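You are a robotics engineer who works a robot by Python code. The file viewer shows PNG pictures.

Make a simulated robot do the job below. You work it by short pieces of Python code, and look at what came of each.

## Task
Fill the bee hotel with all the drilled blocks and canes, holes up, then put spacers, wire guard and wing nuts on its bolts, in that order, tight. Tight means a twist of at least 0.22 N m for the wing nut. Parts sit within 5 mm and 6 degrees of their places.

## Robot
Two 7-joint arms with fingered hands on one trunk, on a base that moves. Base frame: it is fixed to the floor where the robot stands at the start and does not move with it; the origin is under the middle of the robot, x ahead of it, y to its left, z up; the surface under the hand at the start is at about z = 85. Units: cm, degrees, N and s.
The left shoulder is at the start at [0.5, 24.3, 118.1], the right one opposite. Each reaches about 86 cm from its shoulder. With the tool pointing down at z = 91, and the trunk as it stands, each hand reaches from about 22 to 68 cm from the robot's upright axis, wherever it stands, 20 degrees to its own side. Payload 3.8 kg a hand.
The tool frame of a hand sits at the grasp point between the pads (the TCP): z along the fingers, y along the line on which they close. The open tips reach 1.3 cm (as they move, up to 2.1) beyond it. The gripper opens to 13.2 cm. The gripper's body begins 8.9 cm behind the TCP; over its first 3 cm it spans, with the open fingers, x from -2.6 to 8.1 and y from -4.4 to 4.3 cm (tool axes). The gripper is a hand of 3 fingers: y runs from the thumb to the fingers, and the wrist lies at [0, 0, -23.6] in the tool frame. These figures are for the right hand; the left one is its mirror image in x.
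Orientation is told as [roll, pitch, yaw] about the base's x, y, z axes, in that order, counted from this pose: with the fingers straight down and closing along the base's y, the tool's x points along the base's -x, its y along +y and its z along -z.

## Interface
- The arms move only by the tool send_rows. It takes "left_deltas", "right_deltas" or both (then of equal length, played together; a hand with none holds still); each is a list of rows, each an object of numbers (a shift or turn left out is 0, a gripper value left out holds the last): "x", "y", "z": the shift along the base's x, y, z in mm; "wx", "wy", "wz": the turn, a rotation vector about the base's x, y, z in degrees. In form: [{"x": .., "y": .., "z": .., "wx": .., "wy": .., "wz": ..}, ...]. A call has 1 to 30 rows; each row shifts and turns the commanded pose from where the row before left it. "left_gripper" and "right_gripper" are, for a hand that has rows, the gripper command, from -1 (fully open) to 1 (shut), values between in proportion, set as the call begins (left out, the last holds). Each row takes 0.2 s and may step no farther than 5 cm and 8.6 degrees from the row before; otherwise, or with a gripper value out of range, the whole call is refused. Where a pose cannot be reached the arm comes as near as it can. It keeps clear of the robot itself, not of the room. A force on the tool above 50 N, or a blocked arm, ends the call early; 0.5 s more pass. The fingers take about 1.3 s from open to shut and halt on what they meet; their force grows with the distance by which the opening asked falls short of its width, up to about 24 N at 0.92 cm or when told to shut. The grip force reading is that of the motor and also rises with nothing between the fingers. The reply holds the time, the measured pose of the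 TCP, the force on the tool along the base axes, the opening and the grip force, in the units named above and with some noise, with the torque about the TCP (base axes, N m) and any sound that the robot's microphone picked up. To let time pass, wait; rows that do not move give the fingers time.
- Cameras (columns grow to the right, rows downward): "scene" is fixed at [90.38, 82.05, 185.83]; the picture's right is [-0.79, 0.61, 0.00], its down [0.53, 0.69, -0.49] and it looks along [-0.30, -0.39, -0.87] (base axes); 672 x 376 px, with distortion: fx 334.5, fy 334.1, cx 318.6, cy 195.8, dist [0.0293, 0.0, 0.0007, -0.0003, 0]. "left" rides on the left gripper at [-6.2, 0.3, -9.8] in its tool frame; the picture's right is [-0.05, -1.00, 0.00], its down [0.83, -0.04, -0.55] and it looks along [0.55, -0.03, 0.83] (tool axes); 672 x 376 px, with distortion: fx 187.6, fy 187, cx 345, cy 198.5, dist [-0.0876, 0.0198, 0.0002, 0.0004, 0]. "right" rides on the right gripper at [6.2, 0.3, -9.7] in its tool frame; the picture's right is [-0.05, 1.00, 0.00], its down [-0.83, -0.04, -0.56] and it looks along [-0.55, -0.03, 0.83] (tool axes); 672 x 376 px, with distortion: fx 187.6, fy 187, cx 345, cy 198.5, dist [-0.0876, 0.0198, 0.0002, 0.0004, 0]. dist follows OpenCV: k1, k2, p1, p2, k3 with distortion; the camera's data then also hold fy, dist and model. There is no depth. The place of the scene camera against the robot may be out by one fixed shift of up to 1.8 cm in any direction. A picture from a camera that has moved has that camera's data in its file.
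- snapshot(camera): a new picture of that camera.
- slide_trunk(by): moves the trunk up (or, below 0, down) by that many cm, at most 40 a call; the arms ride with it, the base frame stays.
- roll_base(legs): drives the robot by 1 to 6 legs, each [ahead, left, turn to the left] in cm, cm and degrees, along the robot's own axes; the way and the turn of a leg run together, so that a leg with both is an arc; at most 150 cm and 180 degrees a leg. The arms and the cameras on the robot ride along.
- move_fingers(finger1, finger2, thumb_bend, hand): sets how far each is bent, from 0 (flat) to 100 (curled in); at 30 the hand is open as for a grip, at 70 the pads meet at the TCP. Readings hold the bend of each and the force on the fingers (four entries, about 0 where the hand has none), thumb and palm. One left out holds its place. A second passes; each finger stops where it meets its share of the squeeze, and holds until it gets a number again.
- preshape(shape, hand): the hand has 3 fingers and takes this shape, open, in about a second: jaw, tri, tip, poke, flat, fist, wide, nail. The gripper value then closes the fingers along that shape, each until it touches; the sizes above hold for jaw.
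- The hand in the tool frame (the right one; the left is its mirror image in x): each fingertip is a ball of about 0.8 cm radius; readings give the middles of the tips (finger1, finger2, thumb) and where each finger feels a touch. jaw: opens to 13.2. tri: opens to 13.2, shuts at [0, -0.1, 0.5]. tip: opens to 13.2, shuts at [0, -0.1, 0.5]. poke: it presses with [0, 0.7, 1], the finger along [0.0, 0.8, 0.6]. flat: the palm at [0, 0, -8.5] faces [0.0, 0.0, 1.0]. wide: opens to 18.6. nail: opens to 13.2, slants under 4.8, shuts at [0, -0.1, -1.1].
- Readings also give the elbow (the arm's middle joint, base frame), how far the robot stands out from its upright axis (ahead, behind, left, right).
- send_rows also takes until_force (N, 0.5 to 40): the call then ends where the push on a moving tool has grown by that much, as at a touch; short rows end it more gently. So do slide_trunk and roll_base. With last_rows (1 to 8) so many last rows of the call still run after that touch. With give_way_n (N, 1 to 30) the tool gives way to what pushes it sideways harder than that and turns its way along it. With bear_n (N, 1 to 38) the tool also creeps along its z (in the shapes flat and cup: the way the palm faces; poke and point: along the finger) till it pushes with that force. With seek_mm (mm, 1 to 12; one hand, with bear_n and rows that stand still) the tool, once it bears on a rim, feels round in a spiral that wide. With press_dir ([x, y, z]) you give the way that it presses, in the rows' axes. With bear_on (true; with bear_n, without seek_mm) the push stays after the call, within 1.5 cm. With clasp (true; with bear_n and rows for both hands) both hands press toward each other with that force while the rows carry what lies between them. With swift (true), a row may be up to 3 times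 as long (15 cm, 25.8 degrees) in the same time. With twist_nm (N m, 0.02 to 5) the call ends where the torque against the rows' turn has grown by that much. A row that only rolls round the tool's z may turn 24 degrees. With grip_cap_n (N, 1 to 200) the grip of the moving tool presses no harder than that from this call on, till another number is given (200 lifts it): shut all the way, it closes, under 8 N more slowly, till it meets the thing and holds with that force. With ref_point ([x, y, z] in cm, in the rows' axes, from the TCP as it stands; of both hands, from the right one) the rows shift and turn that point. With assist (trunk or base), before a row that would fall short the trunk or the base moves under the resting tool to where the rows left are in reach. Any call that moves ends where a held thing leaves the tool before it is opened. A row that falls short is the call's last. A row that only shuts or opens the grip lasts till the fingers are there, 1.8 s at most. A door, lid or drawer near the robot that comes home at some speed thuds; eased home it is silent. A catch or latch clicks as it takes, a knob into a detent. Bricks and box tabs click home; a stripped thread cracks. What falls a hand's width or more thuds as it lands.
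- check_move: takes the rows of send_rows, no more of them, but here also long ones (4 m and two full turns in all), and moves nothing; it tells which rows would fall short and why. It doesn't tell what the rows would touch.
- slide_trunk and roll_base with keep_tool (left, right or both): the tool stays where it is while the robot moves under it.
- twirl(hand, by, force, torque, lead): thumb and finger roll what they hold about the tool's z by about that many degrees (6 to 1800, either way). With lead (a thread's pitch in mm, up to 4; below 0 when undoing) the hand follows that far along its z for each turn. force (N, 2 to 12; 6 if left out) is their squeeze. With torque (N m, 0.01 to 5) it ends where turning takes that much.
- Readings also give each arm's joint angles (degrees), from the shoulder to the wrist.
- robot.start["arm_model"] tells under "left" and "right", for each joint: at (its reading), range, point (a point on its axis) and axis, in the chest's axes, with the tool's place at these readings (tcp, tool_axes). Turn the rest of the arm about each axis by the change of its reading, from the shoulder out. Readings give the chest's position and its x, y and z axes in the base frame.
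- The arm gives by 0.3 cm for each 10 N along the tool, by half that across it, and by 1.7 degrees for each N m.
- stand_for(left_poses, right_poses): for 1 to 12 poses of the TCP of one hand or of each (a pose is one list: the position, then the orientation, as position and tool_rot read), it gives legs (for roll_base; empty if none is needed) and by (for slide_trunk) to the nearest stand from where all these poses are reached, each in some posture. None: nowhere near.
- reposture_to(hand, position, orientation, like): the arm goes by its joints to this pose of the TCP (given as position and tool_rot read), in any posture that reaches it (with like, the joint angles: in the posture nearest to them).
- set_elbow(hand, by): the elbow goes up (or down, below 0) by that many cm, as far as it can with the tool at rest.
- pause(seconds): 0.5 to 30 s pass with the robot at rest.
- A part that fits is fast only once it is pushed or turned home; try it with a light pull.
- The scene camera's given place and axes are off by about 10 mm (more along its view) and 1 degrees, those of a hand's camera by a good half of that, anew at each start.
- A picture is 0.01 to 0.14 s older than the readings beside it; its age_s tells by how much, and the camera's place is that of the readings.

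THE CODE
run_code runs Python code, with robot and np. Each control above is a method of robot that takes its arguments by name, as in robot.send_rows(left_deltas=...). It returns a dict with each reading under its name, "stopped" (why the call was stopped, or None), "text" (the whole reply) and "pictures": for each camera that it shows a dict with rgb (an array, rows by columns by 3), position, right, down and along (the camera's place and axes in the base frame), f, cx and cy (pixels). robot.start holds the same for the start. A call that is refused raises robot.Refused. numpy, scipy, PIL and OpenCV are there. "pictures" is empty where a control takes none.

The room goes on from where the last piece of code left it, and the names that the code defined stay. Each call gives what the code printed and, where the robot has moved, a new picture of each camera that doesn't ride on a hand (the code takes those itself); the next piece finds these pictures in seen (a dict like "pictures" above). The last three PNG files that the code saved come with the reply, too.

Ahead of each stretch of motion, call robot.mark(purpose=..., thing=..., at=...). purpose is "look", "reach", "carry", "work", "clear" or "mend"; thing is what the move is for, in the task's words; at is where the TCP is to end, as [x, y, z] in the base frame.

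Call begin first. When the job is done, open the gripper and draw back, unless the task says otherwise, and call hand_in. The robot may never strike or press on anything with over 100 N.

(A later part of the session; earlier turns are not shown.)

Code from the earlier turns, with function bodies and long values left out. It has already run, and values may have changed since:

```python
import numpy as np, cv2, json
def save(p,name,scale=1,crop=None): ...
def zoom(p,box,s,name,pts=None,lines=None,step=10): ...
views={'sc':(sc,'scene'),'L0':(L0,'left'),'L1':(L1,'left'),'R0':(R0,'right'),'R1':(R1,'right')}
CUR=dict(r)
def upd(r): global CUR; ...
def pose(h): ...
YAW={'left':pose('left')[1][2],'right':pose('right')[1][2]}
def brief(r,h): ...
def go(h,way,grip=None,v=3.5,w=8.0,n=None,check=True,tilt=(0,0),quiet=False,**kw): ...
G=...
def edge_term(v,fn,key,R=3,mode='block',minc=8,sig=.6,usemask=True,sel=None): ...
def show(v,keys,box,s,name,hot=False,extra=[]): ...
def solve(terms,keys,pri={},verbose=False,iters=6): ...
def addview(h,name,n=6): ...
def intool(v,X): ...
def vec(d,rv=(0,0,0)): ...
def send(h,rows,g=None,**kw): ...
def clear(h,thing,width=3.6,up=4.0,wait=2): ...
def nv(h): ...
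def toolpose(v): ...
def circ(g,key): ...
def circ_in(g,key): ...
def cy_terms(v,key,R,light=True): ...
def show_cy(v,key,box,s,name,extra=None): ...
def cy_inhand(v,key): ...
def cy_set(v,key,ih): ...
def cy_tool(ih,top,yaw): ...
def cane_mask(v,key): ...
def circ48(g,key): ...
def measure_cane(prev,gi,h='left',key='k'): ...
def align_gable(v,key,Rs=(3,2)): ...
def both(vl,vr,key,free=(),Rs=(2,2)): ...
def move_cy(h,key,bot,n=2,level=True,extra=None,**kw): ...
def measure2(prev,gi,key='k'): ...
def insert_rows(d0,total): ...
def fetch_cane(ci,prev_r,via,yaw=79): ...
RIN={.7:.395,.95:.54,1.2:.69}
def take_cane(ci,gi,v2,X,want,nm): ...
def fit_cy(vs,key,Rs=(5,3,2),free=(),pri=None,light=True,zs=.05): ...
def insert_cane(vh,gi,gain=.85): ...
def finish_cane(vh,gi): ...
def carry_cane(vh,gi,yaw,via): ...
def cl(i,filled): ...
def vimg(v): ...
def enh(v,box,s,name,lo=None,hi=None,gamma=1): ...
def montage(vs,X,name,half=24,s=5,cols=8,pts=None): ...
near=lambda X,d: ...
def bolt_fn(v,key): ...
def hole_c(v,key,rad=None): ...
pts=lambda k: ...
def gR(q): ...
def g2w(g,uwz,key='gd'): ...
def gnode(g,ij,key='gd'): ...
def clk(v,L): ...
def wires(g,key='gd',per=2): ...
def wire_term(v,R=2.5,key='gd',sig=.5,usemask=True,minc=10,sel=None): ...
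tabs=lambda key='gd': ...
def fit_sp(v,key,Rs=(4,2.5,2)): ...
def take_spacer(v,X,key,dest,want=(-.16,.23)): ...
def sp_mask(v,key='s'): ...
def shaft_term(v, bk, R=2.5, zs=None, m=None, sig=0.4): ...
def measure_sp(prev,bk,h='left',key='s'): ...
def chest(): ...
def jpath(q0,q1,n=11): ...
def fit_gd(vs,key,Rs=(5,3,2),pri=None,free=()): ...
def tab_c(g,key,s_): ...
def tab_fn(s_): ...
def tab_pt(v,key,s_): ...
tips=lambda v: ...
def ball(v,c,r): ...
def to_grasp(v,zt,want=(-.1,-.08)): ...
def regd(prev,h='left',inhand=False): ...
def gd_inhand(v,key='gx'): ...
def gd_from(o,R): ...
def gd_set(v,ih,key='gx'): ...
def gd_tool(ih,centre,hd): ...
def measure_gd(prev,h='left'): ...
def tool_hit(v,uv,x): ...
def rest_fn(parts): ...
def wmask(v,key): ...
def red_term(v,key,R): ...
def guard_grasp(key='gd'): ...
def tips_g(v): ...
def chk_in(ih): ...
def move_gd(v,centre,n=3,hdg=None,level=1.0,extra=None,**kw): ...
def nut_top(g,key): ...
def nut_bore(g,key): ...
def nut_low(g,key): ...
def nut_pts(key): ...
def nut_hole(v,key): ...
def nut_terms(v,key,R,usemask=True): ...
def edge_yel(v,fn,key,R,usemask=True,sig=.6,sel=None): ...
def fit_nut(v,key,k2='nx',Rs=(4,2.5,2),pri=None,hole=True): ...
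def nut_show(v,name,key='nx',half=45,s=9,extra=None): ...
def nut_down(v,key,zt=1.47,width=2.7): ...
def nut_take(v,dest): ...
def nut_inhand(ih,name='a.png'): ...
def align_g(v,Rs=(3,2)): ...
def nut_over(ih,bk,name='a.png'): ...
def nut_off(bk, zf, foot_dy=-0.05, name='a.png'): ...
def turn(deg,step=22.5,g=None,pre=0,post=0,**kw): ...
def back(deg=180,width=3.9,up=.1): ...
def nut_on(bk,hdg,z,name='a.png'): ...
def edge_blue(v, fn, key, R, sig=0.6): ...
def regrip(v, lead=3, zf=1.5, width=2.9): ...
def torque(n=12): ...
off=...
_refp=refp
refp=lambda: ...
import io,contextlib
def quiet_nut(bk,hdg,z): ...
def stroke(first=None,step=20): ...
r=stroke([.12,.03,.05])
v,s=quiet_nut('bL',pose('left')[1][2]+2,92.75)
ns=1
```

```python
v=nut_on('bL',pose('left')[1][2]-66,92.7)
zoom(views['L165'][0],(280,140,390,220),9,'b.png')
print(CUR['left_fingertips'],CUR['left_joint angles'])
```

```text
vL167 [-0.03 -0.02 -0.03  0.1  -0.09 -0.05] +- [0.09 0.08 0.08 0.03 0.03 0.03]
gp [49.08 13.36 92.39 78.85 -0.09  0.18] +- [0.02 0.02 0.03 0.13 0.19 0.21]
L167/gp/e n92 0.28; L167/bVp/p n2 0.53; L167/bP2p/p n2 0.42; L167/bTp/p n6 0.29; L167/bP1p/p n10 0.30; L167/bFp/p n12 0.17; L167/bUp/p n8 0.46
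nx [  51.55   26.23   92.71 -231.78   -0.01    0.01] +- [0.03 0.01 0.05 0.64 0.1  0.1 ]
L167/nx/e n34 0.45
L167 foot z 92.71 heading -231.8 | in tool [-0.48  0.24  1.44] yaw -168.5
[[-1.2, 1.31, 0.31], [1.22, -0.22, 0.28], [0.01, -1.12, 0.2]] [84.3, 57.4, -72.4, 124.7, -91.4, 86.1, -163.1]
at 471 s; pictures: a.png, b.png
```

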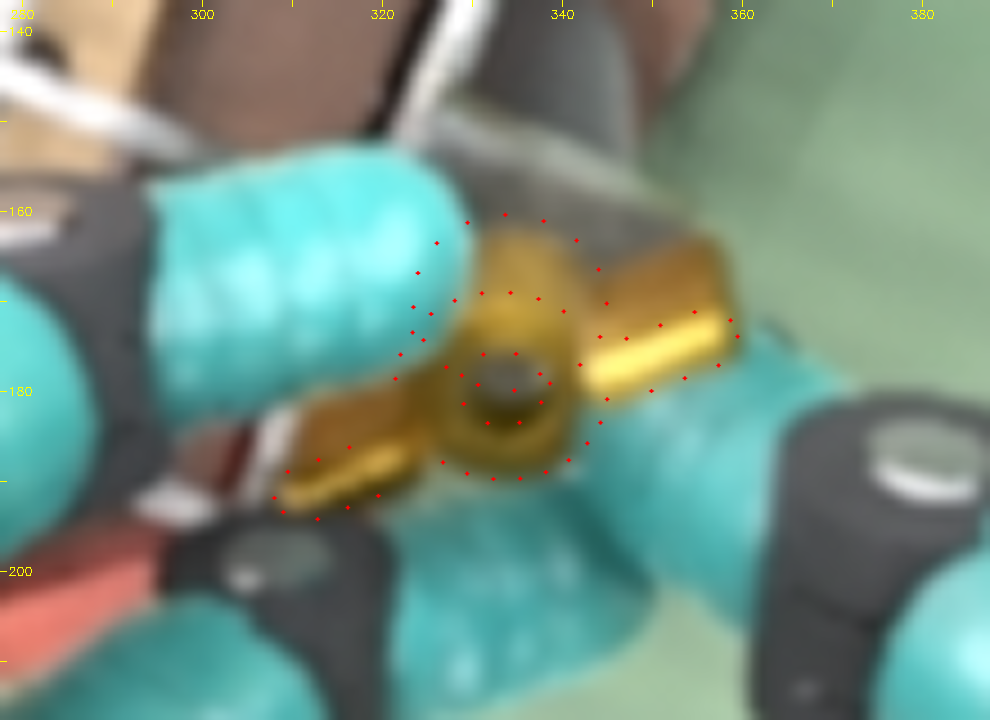

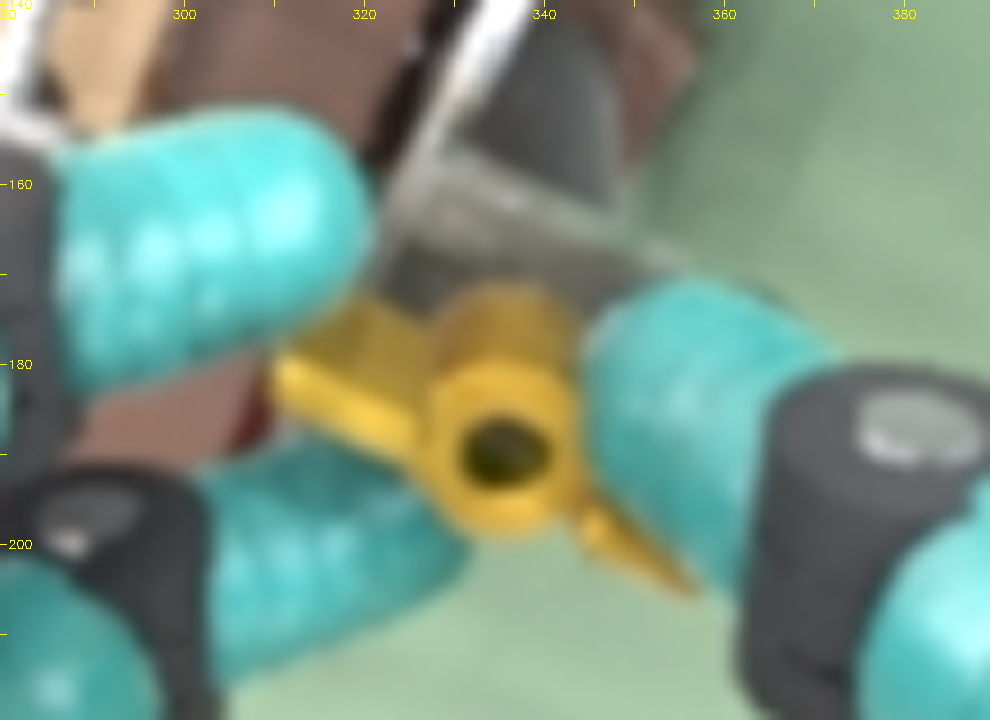

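```python
robot.mark(purpose='mend',thing='wing nut',at=[51.7,26.3,94.3])
r=back(297,width=4.5,up=.03)
v=nut_on('bL',128.2,92.8)
```

```text
left t 476.3 stop: None pos [51.64, 26.43, 94.22] rot [-0.2, 0.2, 128.7] F [-0.2, -0.3, -0.7] M [0.01, -0.02, -0.02] w 4.58 gf 0.0 q [81.8, 56.3, -69.4, 124.3, -92.4, 88.4, 134.0]
   >> left joints allow a turn about the tool's z of: [300.0, -40.0]
vL168 [-0.04 -0.01 -0.04 -0.   -0.14 -0.14] +- [0.08 0.06 0.07 0.03 0.03 0.03]
gp [49.12 13.38 92.37 78.94  0.02  0.  ] +- [0.02 0.03 0.03 0.12 0.17 0.17]
L168/gp/e n124 0.25; L168/bVp/p n20 0.32; L168/bWp/p n10 0.44; L168/bP2p/p n22 0.14; L168/bP1p/p n2 0.15; L168/bFp/p n2 0.11; L168/bUp/p n6 0.11
nx [ 51.58  26.25  92.81 124.56  -0.02   0.02] +- [0.02 0.02 0.05 0.61 0.1  0.1 ]
L168/nx/e n30 0.22
L168 foot z 92.81 heading 124.6 | in tool [-0.18  0.09  1.36] yaw 128.7
at 476 s; pictures: scene, a.png
```

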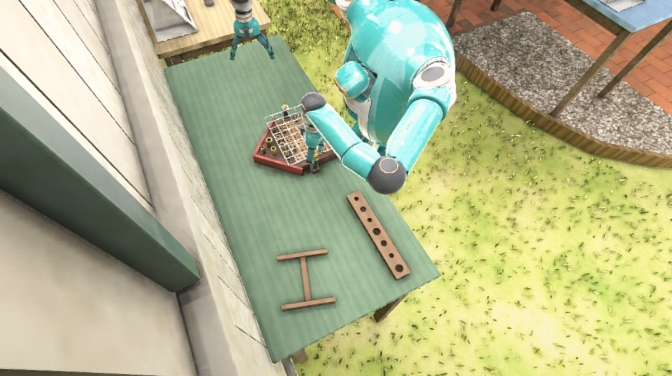

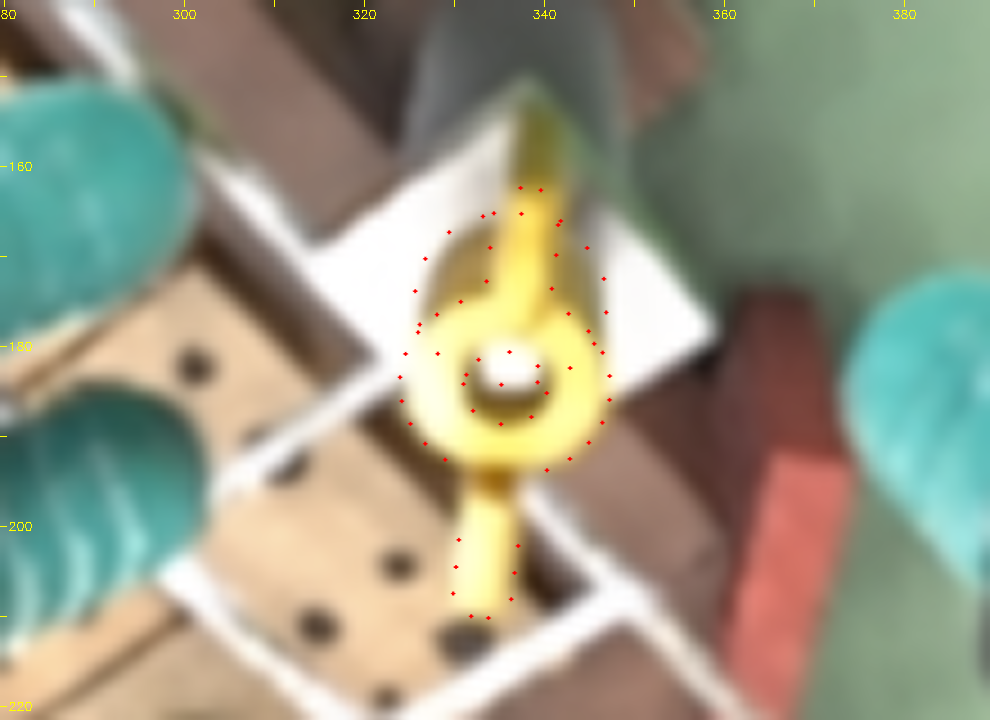

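```python
robot.mark(purpose='work',thing='wing nut',at=[51.4,26.4,94.2])
r=turn(-300,21.5,g=1,pre=1,bear_n=3,twist_nm=.12,grip_cap_n=11)
v,s=quiet_nut('bL',pose('left')[1][2]+1,92.7)
zoom(views[v][0],(280,140,390,220),8,'b.png')
r=send('left',[vec([0,0,.08])]*3+[{}]*3,until_force=6); print([l for l in r['text'].split('\n') if 'left_mean' in l])
v,s=quiet_nut('bL',pose('left')[1][2]+1,92.7)
```

```text
left t 482.5 stop: None pos [51.36, 26.38, 93.93] rot [0.4, 0.3, -171.8] F [0.7, 0.4, 3.6] M [-0.01, -0.01, 0.01] w 0.37 gf 10.8 q [81.7, 56.6, -70.1, 124.9, -92.8, 87.6, -166.2]
   >> left joints allow a turn about the tool's z of: [0.0, -340.0]
    [[-1.16, 0.66, 0.45], [1.2, 0.48, 0.41], [-0.01, -0.9, 0.34]] [6.1, 3.0, 0.0, 0.1, 7.9, 0.0] []
L169 foot z 92.59 lag 5.9 in tool [-0.13  0.05  1.22] tcp z 93.81
left t 483.8 stop: None pos [51.56, 26.53, 94.02] rot [0.4, 0.1, -171.6] F [0.6, 1.2, -0.4] M [0.0, -0.03, 0.03] w 0.26 gf 7.6 q [81.8, 56.6, -70.0, 125.0, -92.6, 87.7, -165.8]
   >> left joints allow a turn about the tool's z of: [0.0, -340.0]
['left_mean force: [0.1, -0.04, 0.01]']
L170 foot z 92.59 lag 5.2 in tool [-0.13  0.07  1.32] tcp z 93.91
at 484 s; pictures: scene, b.png, a.png
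```

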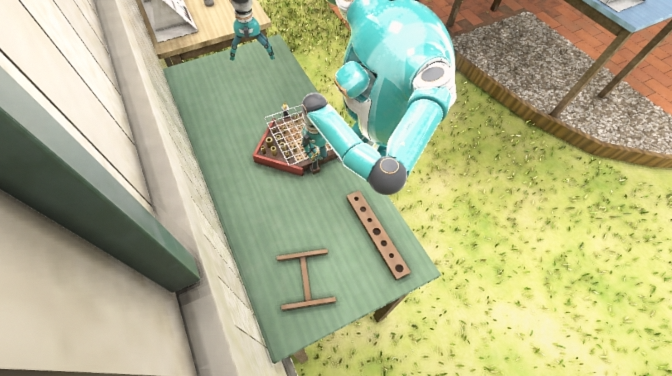

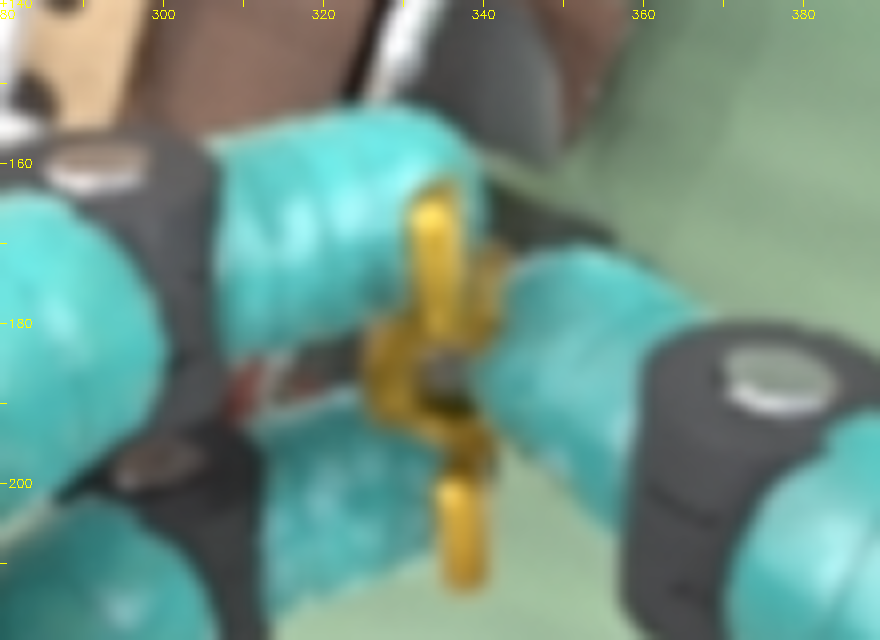

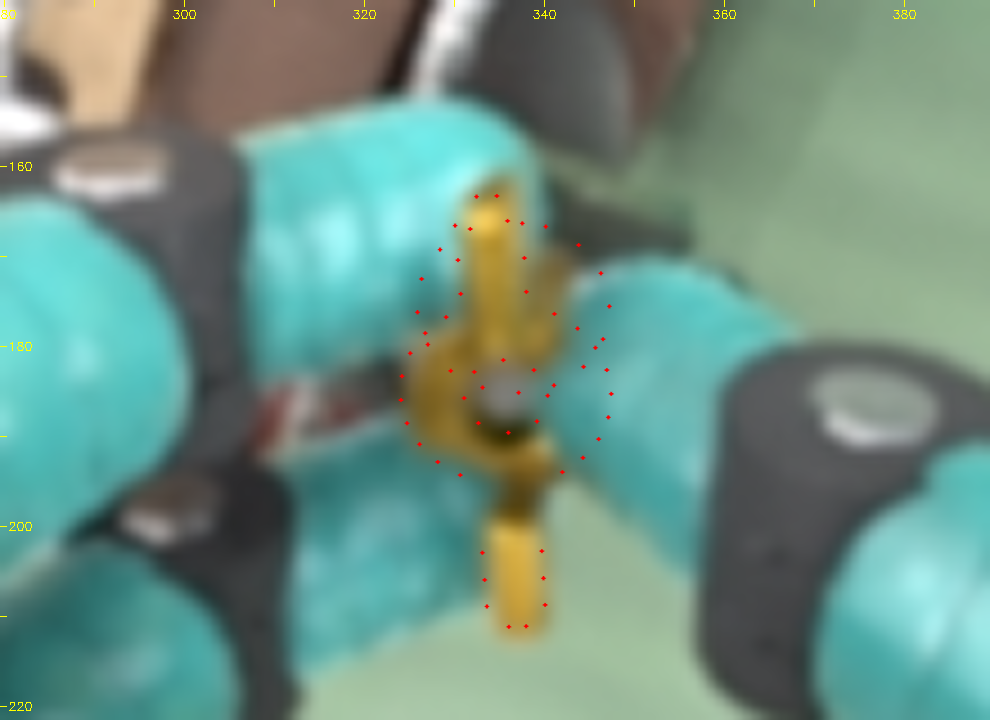

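```python
r=back(184,up=.25)
v,s=quiet_nut('bL',pose('left')[1][2],92.75); zoom(views[v][0],(280,140,390,220),7,'b.png')
lag=(G['nx'][3]-pose('left')[1][2]+90)%180-90
assert abs(lag)<9 and np.hypot(s[0]+.12,s[1]-.17)<.3
r=stroke(); v,s=quiet_nut('bL',pose('left')[1][2]+(12 if r['stopped'] else 2),92.55); print(CUR['left_fingertips'])
```

```text
left t 487.1 stop: None pos [51.49, 25.94, 94.46] rot [-0.3, 0.2, 12.9] F [0.3, -0.2, -0.7] M [0.01, 0.0, -0.02] w 4.02 gf 0.1 q [80.0, 55.0, -66.9, 124.1, -92.8, 90.4, 18.6]
   >> left joints allow a turn about the tool's z of: [190.0, -150.0]
L171 foot z 92.72 lag -0.4 in tool [-0.28  0.26  1.54] tcp z 94.26
t 491.0 None [51.54, 26.66, 94.33] [-0.1, 0.1, -167.7] [1.3, 1.1, 0.3] [0.0, -0.04, 0.09] [5.6, 3.5, 0.0, 0.0, 10.4, 0.1]
L172 foot z 92.46 lag 11.5 in tool [-0.26  0.26  1.67] tcp z 94.12
[[-1.21, 1.29, 0.58], [1.2, 0.95, 0.39], [0.05, -1.05, 0.45]]
at 491 s; pictures: scene, b.png, a.png
```

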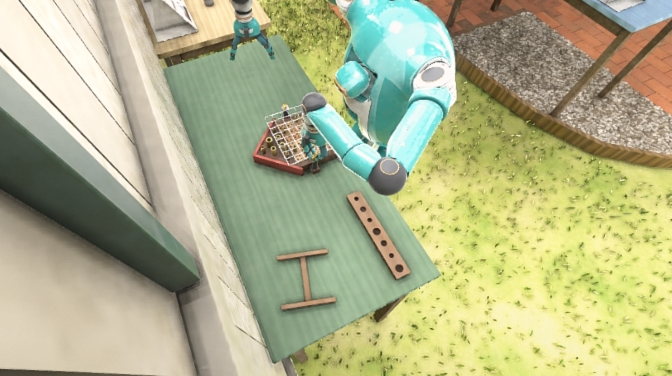

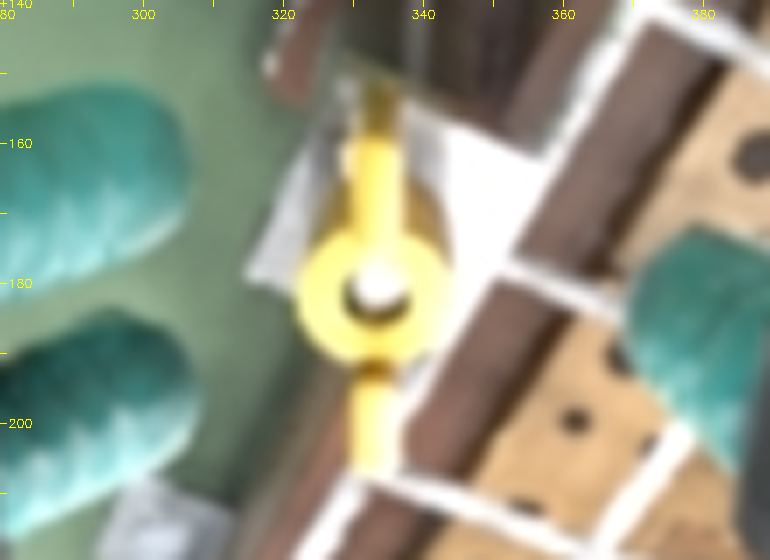

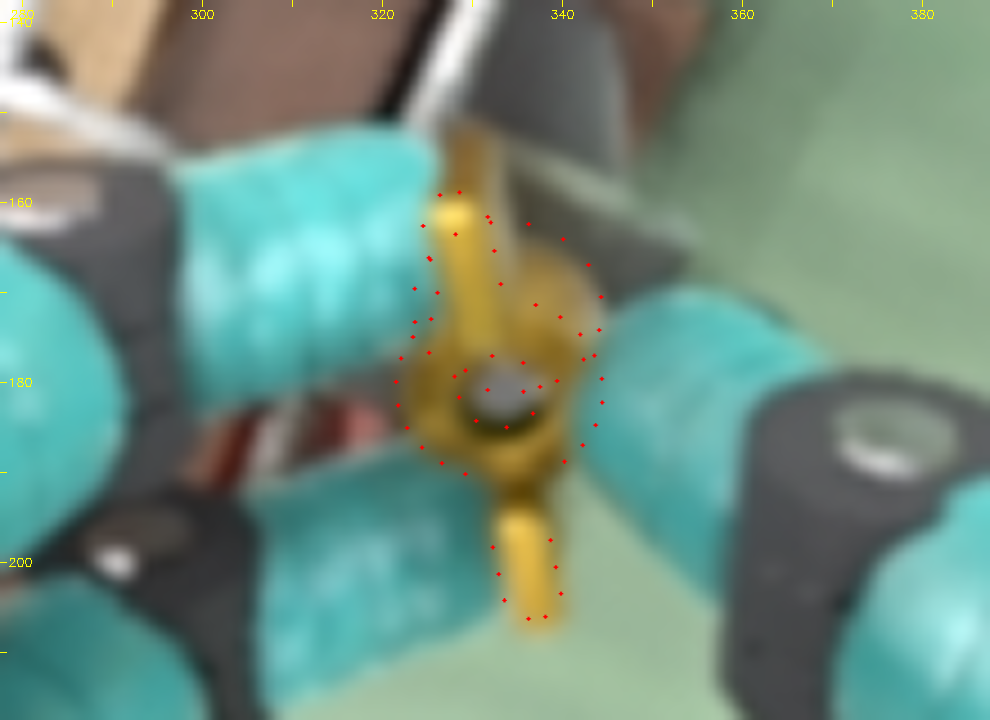

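```python
for i in range(3):
    lag=(G['nx'][3]-pose('left')[1][2]+90)%180-90
    with contextlib.redirect_stdout(io.StringIO()): r=back(180+lag-1,up=-.1 if i==0 else 0)
    assert not r['stopped']
    v,s=quiet_nut('bL',pose('left')[1][2],92.65); lag=(G['nx'][3]-pose('left')[1][2]+90)%180-90
    assert abs(lag)<9 and np.hypot(s[0]+.15,s[1]-.17)<.3
    r=stroke(step=18); v,s=quiet_nut('bL',pose('left')[1][2]+(15 if r['stopped'] else 4),92.42); print(CUR['left_fingertips'])
    lag=(G['nx'][3]-pose('left')[1][2]+90)%180-90
    if r['stopped'] or abs(r['left_moment'][2])>.09 or abs(lag)>13: break
```

```text
L173 foot z 92.71 lag 0.9 in tool [-0.23  0.17  1.45] tcp z 94.16
t 498.4 None [51.69, 26.55, 94.05] [-0.2, 0.4, -157.1] [4.6, 1.5, -0.4] [-0.05, -0.03, 0.03] [6.4, 4.2, 0.0, 0.0, 9.7, 0.0]
L174 foot z 92.20 lag 13.6 in tool [-0.51  0.16  1.86] tcp z 94.06
[[-1.2, 1.32, 0.6], [1.16, 0.61, 0.37], [-0.02, -1.17, 0.29]]
at 498 s; pictures: scene, a.png
```

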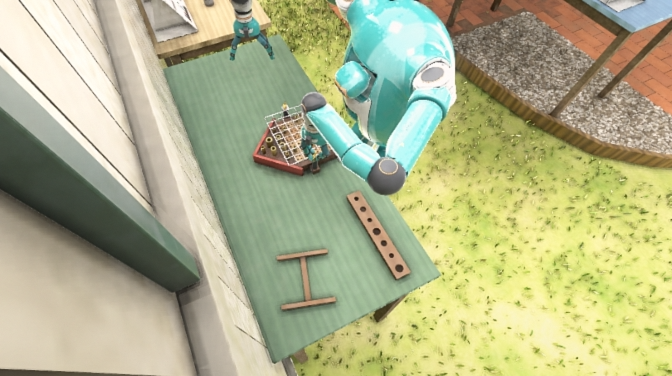

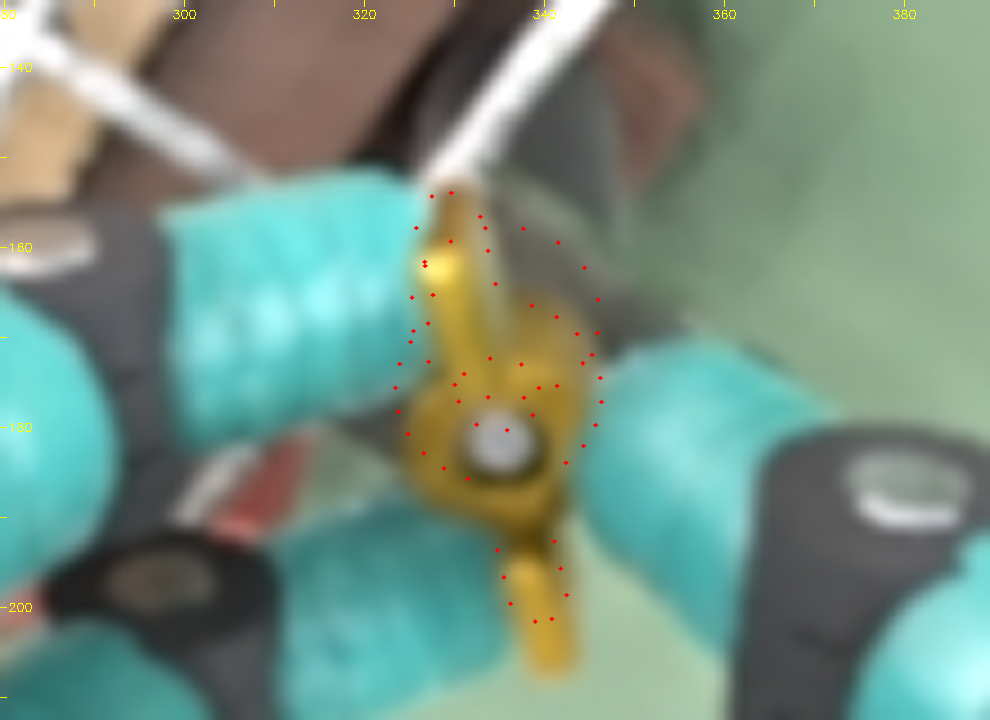

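```python
with contextlib.redirect_stdout(io.StringIO()): r=back(193,up=0)
v,s=quiet_nut('bL',pose('left')[1][2],92.65); lag=(G['nx'][3]-pose('left')[1][2]+90)%180-90; zoom(views[v][0],(280,140,390,220),7,'b.png')
assert abs(lag)<9 and np.hypot(s[0]+.15,s[1]-.17)<.3
r=stroke(step=18); v,s=quiet_nut('bL',pose('left')[1][2]+(18 if r['stopped'] else 10),92.5); print(CUR['left_fingertips'])
```

```text
L175 foot z 92.63 lag 2.6 in tool [-0.26  0.16  1.42] tcp z 94.05
t 506.4 None [51.44, 26.63, 94.04] [0.0, 0.3, -144.2] [1.8, 2.5, 0.0] [0.0, -0.01, 0.02] [5.7, 3.8, 0.0, 0.1, 9.9, 0.0]
L176 foot z 92.49 lag 10.5 in tool [-0.28  0.19  1.55] tcp z 94.04
[[-1.15, 1.21, 0.59], [1.19, 0.91, 0.36], [0.04, -1.18, 0.41]]
at 506 s; pictures: scene, b.png, a.png
```

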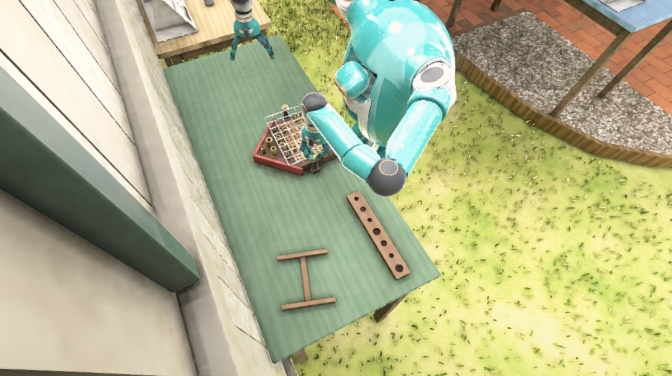

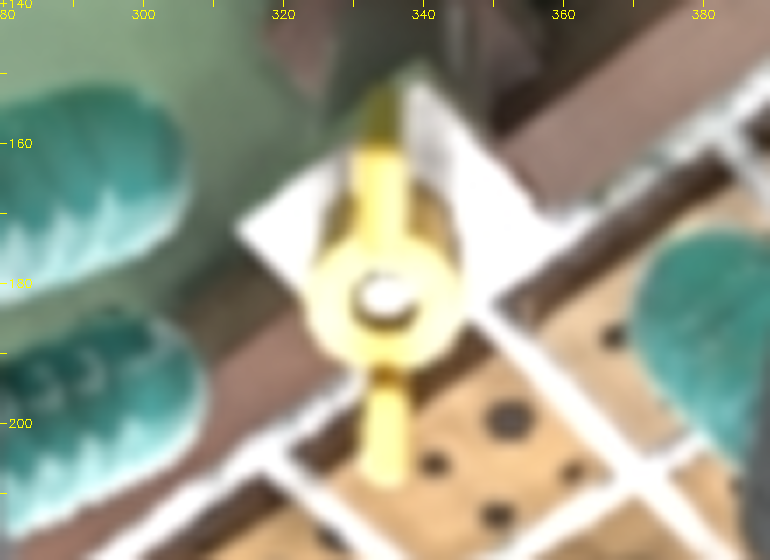

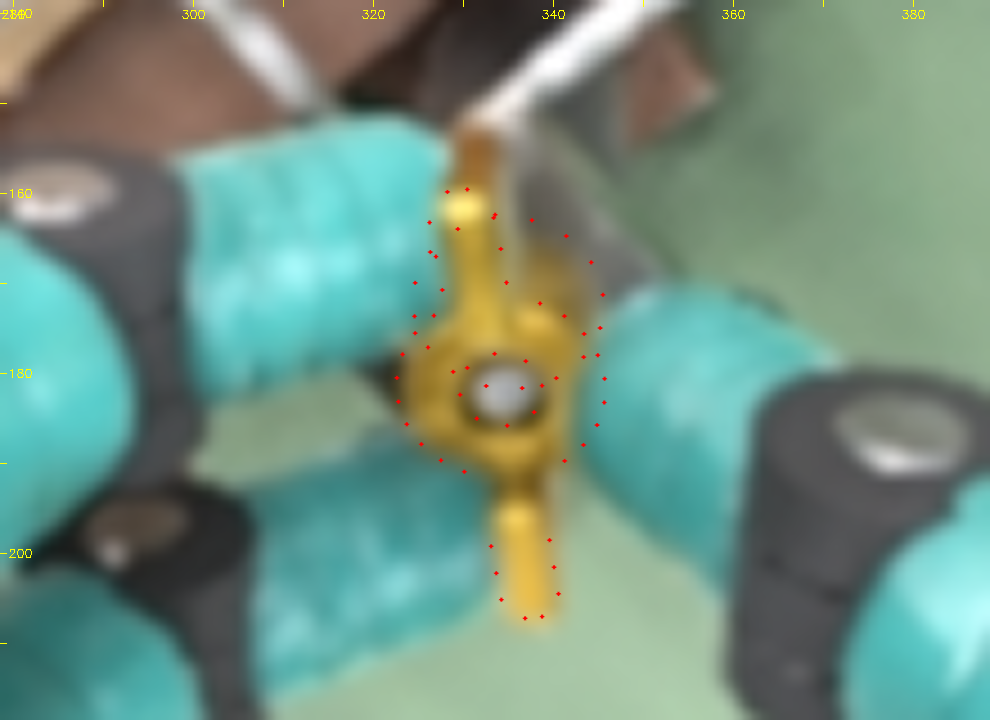

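```python
for i in range(2):
    lag=(G['nx'][3]-pose('left')[1][2]+90)%180-90
    with contextlib.redirect_stdout(io.StringIO()): r=back(180+lag,up=.04 if i==0 else 0)
    assert not r['stopped']
    v,s=quiet_nut('bL',pose('left')[1][2],92.6); lag=(G['nx'][3]-pose('left')[1][2]+90)%180-90
    assert abs(lag)<9 and np.hypot(s[0]+.15,s[1]-.17)<.3
    r=stroke(step=18); v,s=quiet_nut('bL',pose('left')[1][2]+(18 if r['stopped'] else 10),92.5); print(CUR['left_fingertips'])
    lag=(G['nx'][3]-pose('left')[1][2]+90)%180-90
    if r['stopped'] or abs(r['left_moment'][2])>.1 or abs(lag)>17: break
```

```text
L177 foot z 92.44 lag -0.4 in tool [-0.25  0.13  1.69] tcp z 94.13
t 514.2 stopped in row 11 (left hand): the torque grew by the amount asked; the commanded pose is now the measured one [51.44, 26.51, 94.21] [0.0, 0.2, -129.6] [0.0, 1.9, 0.6] [-0.03, -0.02, 0.08] [8.4, 2.1, 0.0, 0.0, 9.9, 0.1]
L178 foot z 92.47 lag 15.6 in tool [-0.37  0.19  1.59] tcp z 94.06
[[-1.17, 1.27, 0.62], [1.19, 0.71, 0.38], [-0.06, -1.1, 0.46]]
at 514 s; pictures: scene, a.png
```

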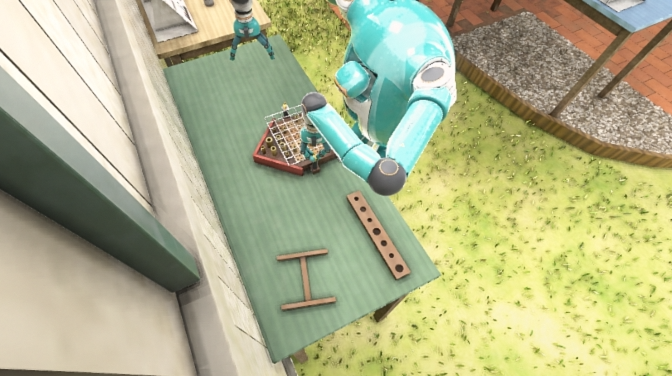

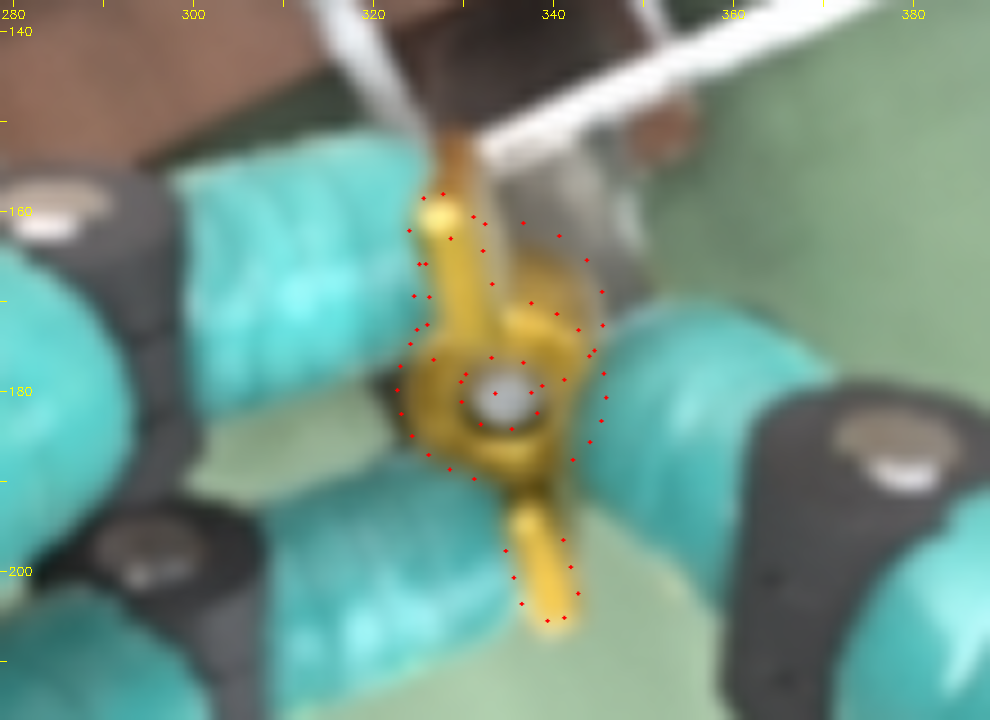

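```python
r=turn(-32,4,g=1,pre=2,post=2,twist_nm=.25,grip_cap_n=200)
v,s=quiet_nut('bL',pose('left')[1][2]+25,92.47)
```

```text
left t 518.3 stop: None pos [51.64, 26.44, 94.1] rot [-0.2, 0.5, -161.0] F [4.4, 3.0, 0.3] M [-0.03, -0.05, 0.29] w 0.38 gf 23.4 q [80.6, 55.8, -68.3, 124.3, -93.0, 89.9, -155.7]
   >> left joints allow a turn about the tool's z of: [10.0, -330.0]
    [[-1.17, 1.27, 0.62], [1.18, 0.39, 0.41], [0.08, -0.97, 0.39]] [19.2, 2.5, 0.0, 0.0, 21.6, 0.0] []
L179 foot z 92.50 lag 26.1 in tool [-0.51  0.16  1.57] tcp z 94.08
at 518 s; pictures: scene, a.png
```

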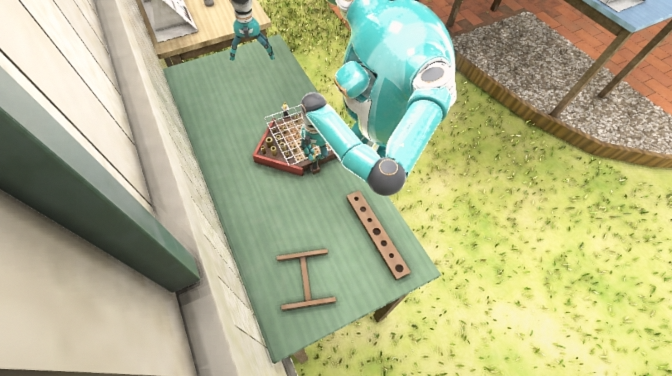

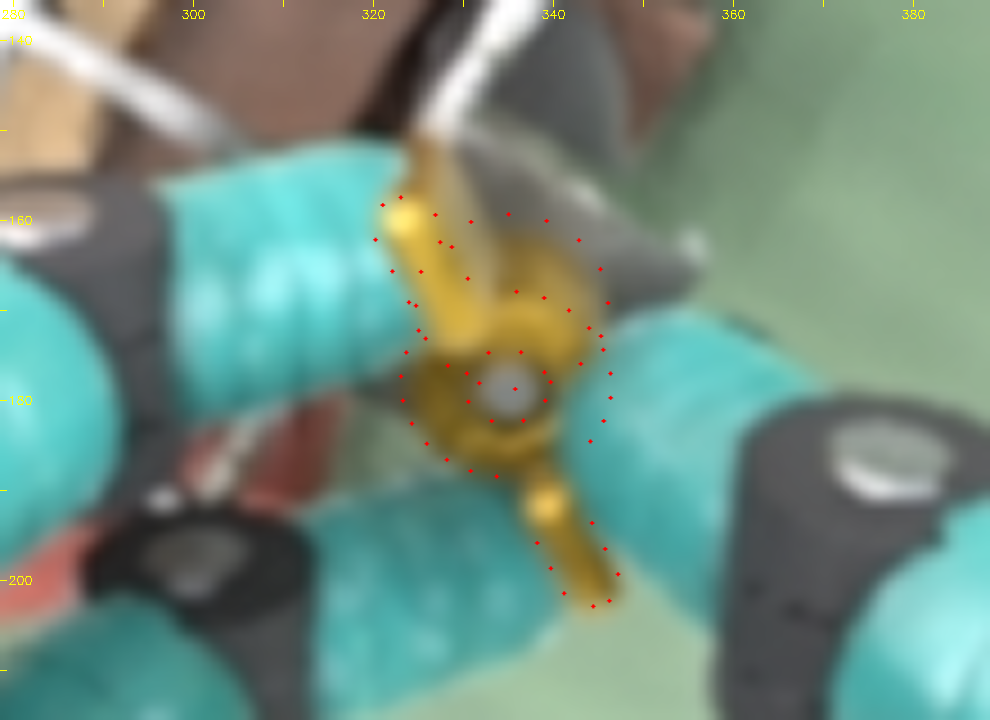

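```python
r=turn(-5,2.5,g=1,post=2,twist_nm=.1)
r=upd(robot.pause(seconds=.5)); brief(r,'left'); print(r['left_finger forces'])
v,s=quiet_nut('bL',pose('left')[1][2]+27,92.47); print(G['nx'])
```

```text
left t 519.2 stop: None pos [51.68, 26.44, 94.09] rot [-0.1, 0.4, -166.1] F [5.3, 1.7, -0.8] M [-0.06, -0.01, 0.29] w 0.38 gf 24.2 q [80.5, 56.0, -68.2, 124.4, -93.1, 89.7, -160.8]
   >> left joints allow a turn about the tool's z of: [10.0, -330.0]
    [[-1.2, 1.34, 0.64], [1.18, 0.39, 0.41], [-0.04, -0.93, 0.31]] [20.3, 2.3, 0.0, 0.0, 21.6, 0.1] []
left t 519.7 stop: None pos [51.68, 26.44, 94.1] rot [-0.1, 0.4, -166.1] F [5.9, 1.8, -0.4] M [-0.07, -0.08, 0.31] w 0.38 gf 23.9 q [80.5, 56.0, -68.2, 124.4, -93.1, 89.7, -160.8]
[20.4, 2.2, 0.1, 0.0, 21.1, 0.0]
L180 foot z 92.50 lag 26.6 in tool [-0.51  0.17  1.58] tcp z 94.09
[  51.52874122   26.25695254   92.5027494  -139.47763318   -0.01224737   -0.00085725]
at 520 s; pictures: scene, a.png
```

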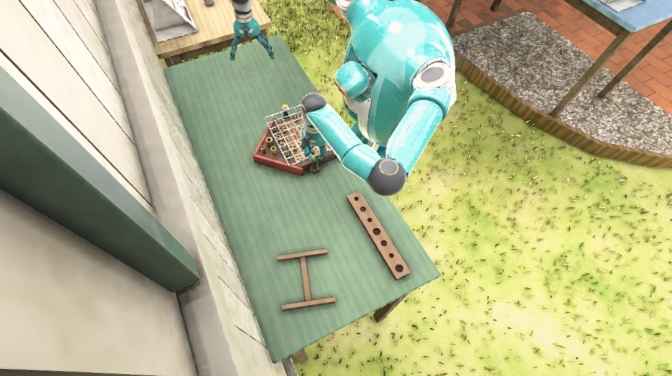

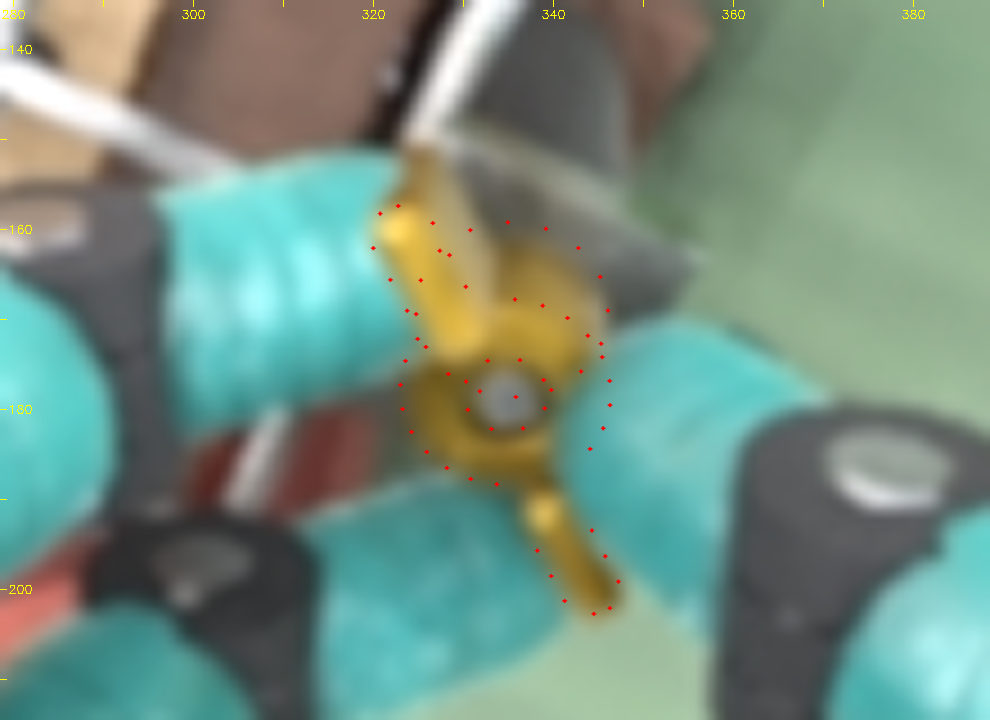

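```python
r=clear('left','wing nut',width=3.8,up=4,wait=1)
v1=nut_on('bL',-139.5,92.55,'c.png')
YAW['left']=pose('left')[1][2]
robot.mark(purpose='clear',thing='bee hotel',at=[54,34,106])
go('left',[[52.5,28,102.5,-163],[54,34,106,-155]],grip=-1,v=3)
v2=nv('left'); addview('left',v2); save(views[v2][0],'a.png',2)
vr=nv('right'); addview('right',vr); zoom(views[vr][0],(320,190,500,350),6,'b.png')
```

```text
left t 522.8 stop: None pos [51.52, 26.46, 98.2] rot [-0.4, 0.3, -166.6] F [-1.1, 0.4, 0.1] M [0.02, 0.01, 0.03] w 3.77 gf 0.1 q [84.3, 57.0, -64.9, 124.5, -86.9, 92.8, -161.0]
   >> left joints allow a turn about the tool's z of: [10.0, -330.0]
vL181 [-0.08  0.   -0.03 -0.   -0.09 -0.1 ] +- [0.09 0.07 0.07 0.03 0.03 0.04]
gp [49.08 13.37 92.4  78.87 -0.17  0.05] +- [0.02 0.02 0.03 0.12 0.18 0.23]
L181/gp/e n121 0.18; L181/bVp/p n2 0.21; L181/bP2p/p n6 0.31; L181/bTp/p n8 0.35; L181/bP1p/p n10 0.34; L181/bFp/p n12 0.29; L181/bUp/p n8 0.24
nx [  51.52   26.25   92.51 -138.06   -0.01   -0.01] +- [0.03 0.01 0.07 0.65 0.1  0.1 ]
L181/nx/e n34 0.18
L181 foot z 92.51 heading -138.1 | in tool [-0.2   0.19  5.62] yaw -166.6
left t 524.3 stop: None pos [53.89, 34.03, 106.07] rot [0.5, -0.1, -155.3] F [-0.2, 0.0, -0.9] M [0.01, 0.0, 0.0] w 13.17 gf 0.1 q [86.1, 72.5, -56.2, 123.0, -75.3, 97.5, -163.3]
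   >> left joints allow a turn about the tool's z of: [10.0, -340.0]
at 524 s; pictures: scene, c.png, a.png, b.png
```

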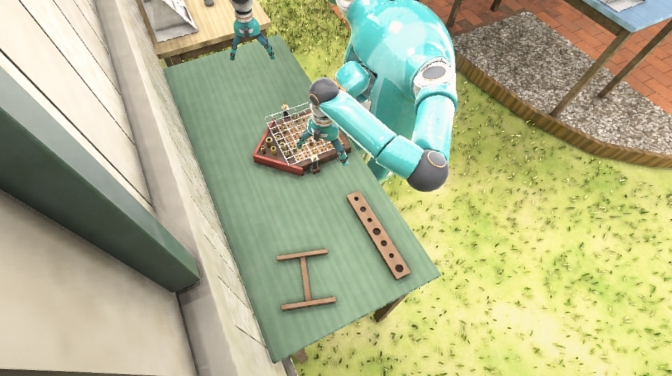

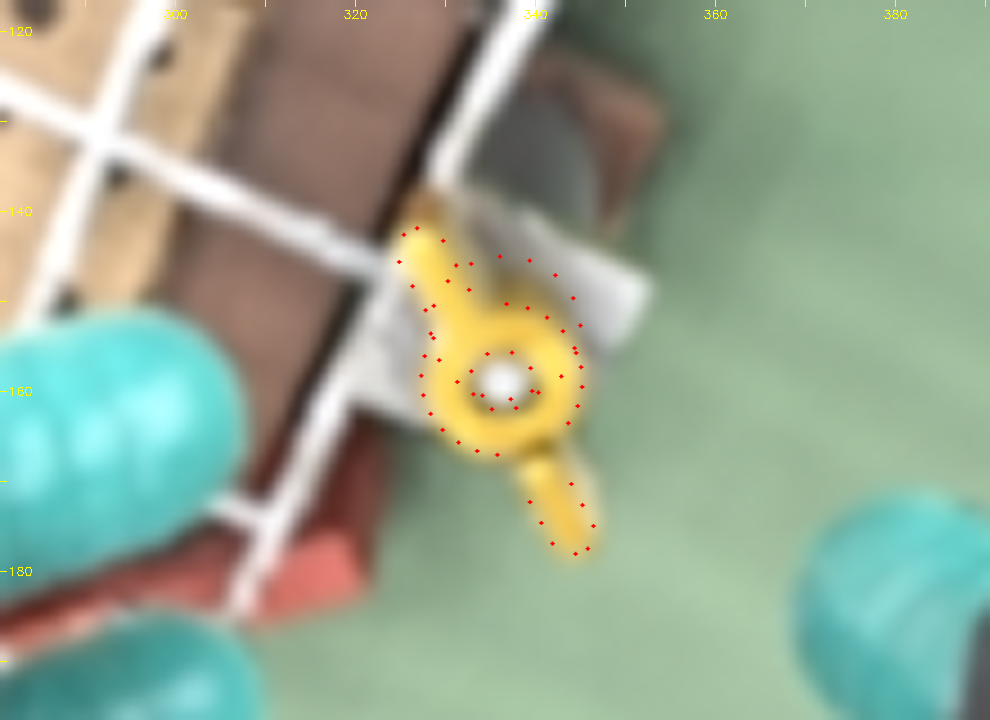

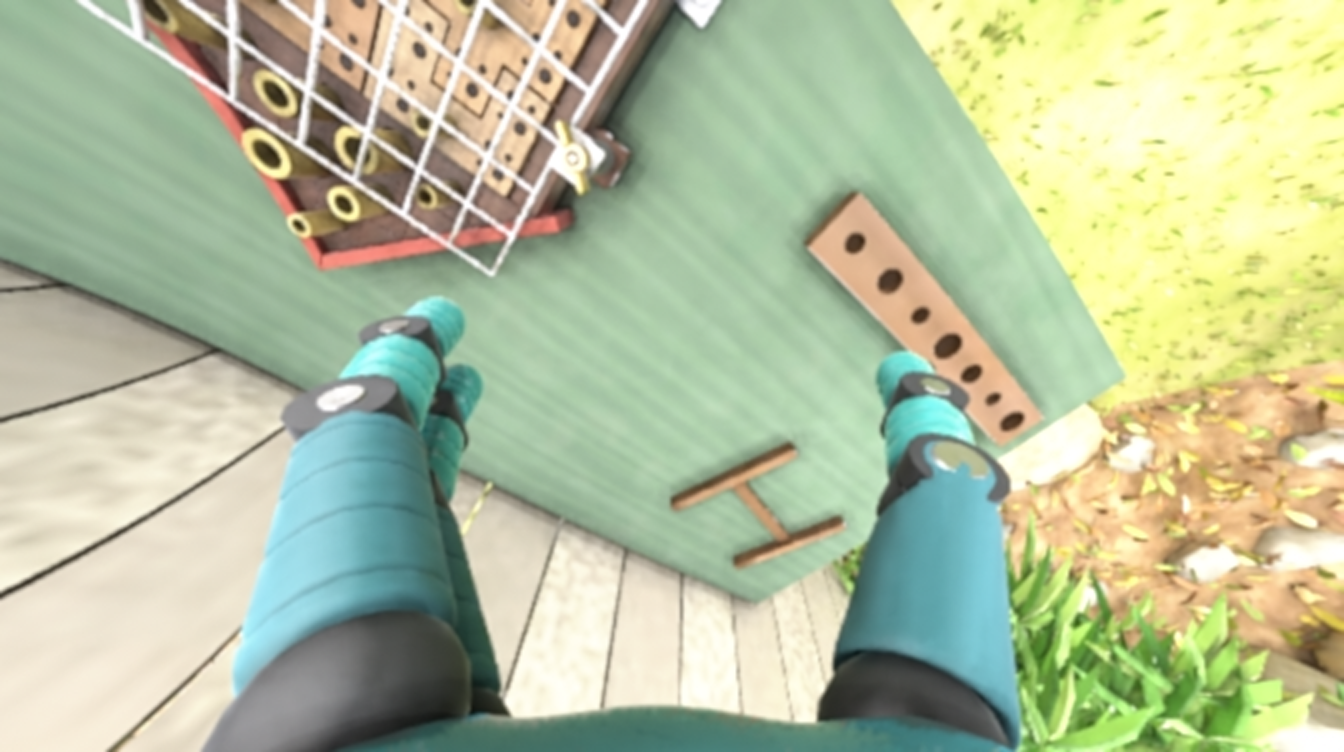

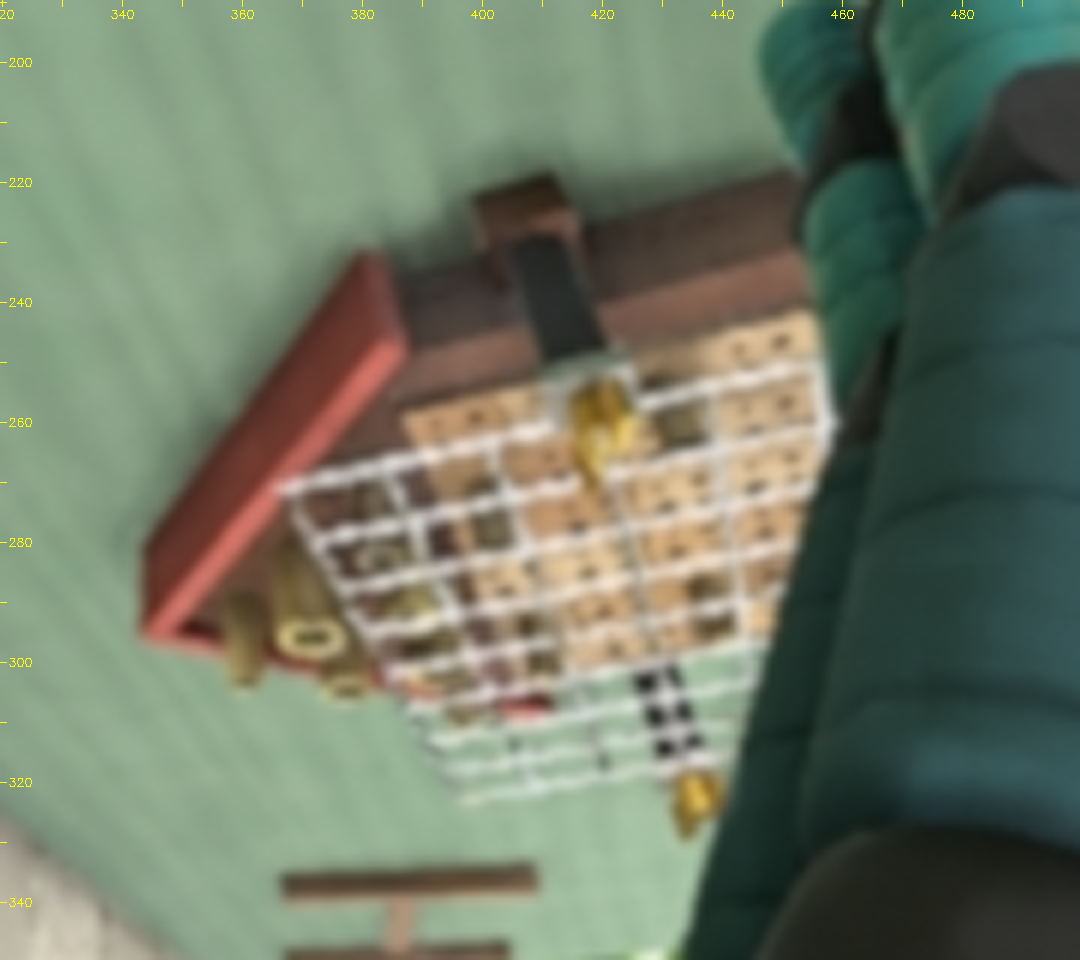

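```python
align_g(v2)
RR={0:.7,1:1.2,2:.95,3:.7,4:.95,5:1.2,6:.7}
ex=[]
for i in range(7):
    k='ct%d'%i; G[k]=np.r_[G['g%d'%i][:2],91.6,RR[i],RIN[RR[i]]]; pr={k:(G[k].copy(),np.array([.3,.3,1,.03,.03]))}
    vs=[w for w in ('L99','L113','L131',v2)]
    for R in (3,2):
        tt=[edge_term(w,circ_in,k,R,'dark',15,.5) for w in vs]+[edge_term(w,circ,k,R,'bright',10,.8) for w in vs]; solve(tt,[k],pr)
    print('cane',i,'top %.2f'%G[k][2],'off',(G[k][:2]-G['g%d'%i][:2]).round(2)); ex.append(circ(G,k)[0][::2])
print('guard',G['gp'].round(2))
show(v2,[],(30,0,360,150),4,'a.png',False,np.vstack(ex))
sc=robot.snapshot(camera='scene')['pictures']['scene']; zoom(sc,(150,20,450,370),3,'b.png')
```

```text
vL182 [-0.04 -0.07 -0.02  0.11 -0.03 -0.05] +- [0.09 0.08 0.09 0.05 0.05 0.05]
gp [49.1  13.38 92.39 78.93  0.02  0.06] +- [0.03 0.04 0.04 0.18 0.24 0.27]
L182/gp/e n83 0.21; L182/bP1p/p n2 0.07; L182/bFp/p n6 0.12; L182/bUp/p n8 0.16
cane 0 top 91.65 off [-0.02 -0.01]
cane 1 top 91.62 off [ 0.06 -0.03]
cane 2 top 91.66 off [0.01 0.06]
cane 3 top 91.68 off [-0.06 -0.  ]
cane 4 top 91.64 off [-0.08 -0.05]
cane 5 top 91.65 off [-0.09  0.06]
cane 6 top 91.64 off [-0.11  0.01]
guard [49.1  13.38 92.39 78.93  0.02  0.06]
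at 524 s; pictures: a.png, b.png
```

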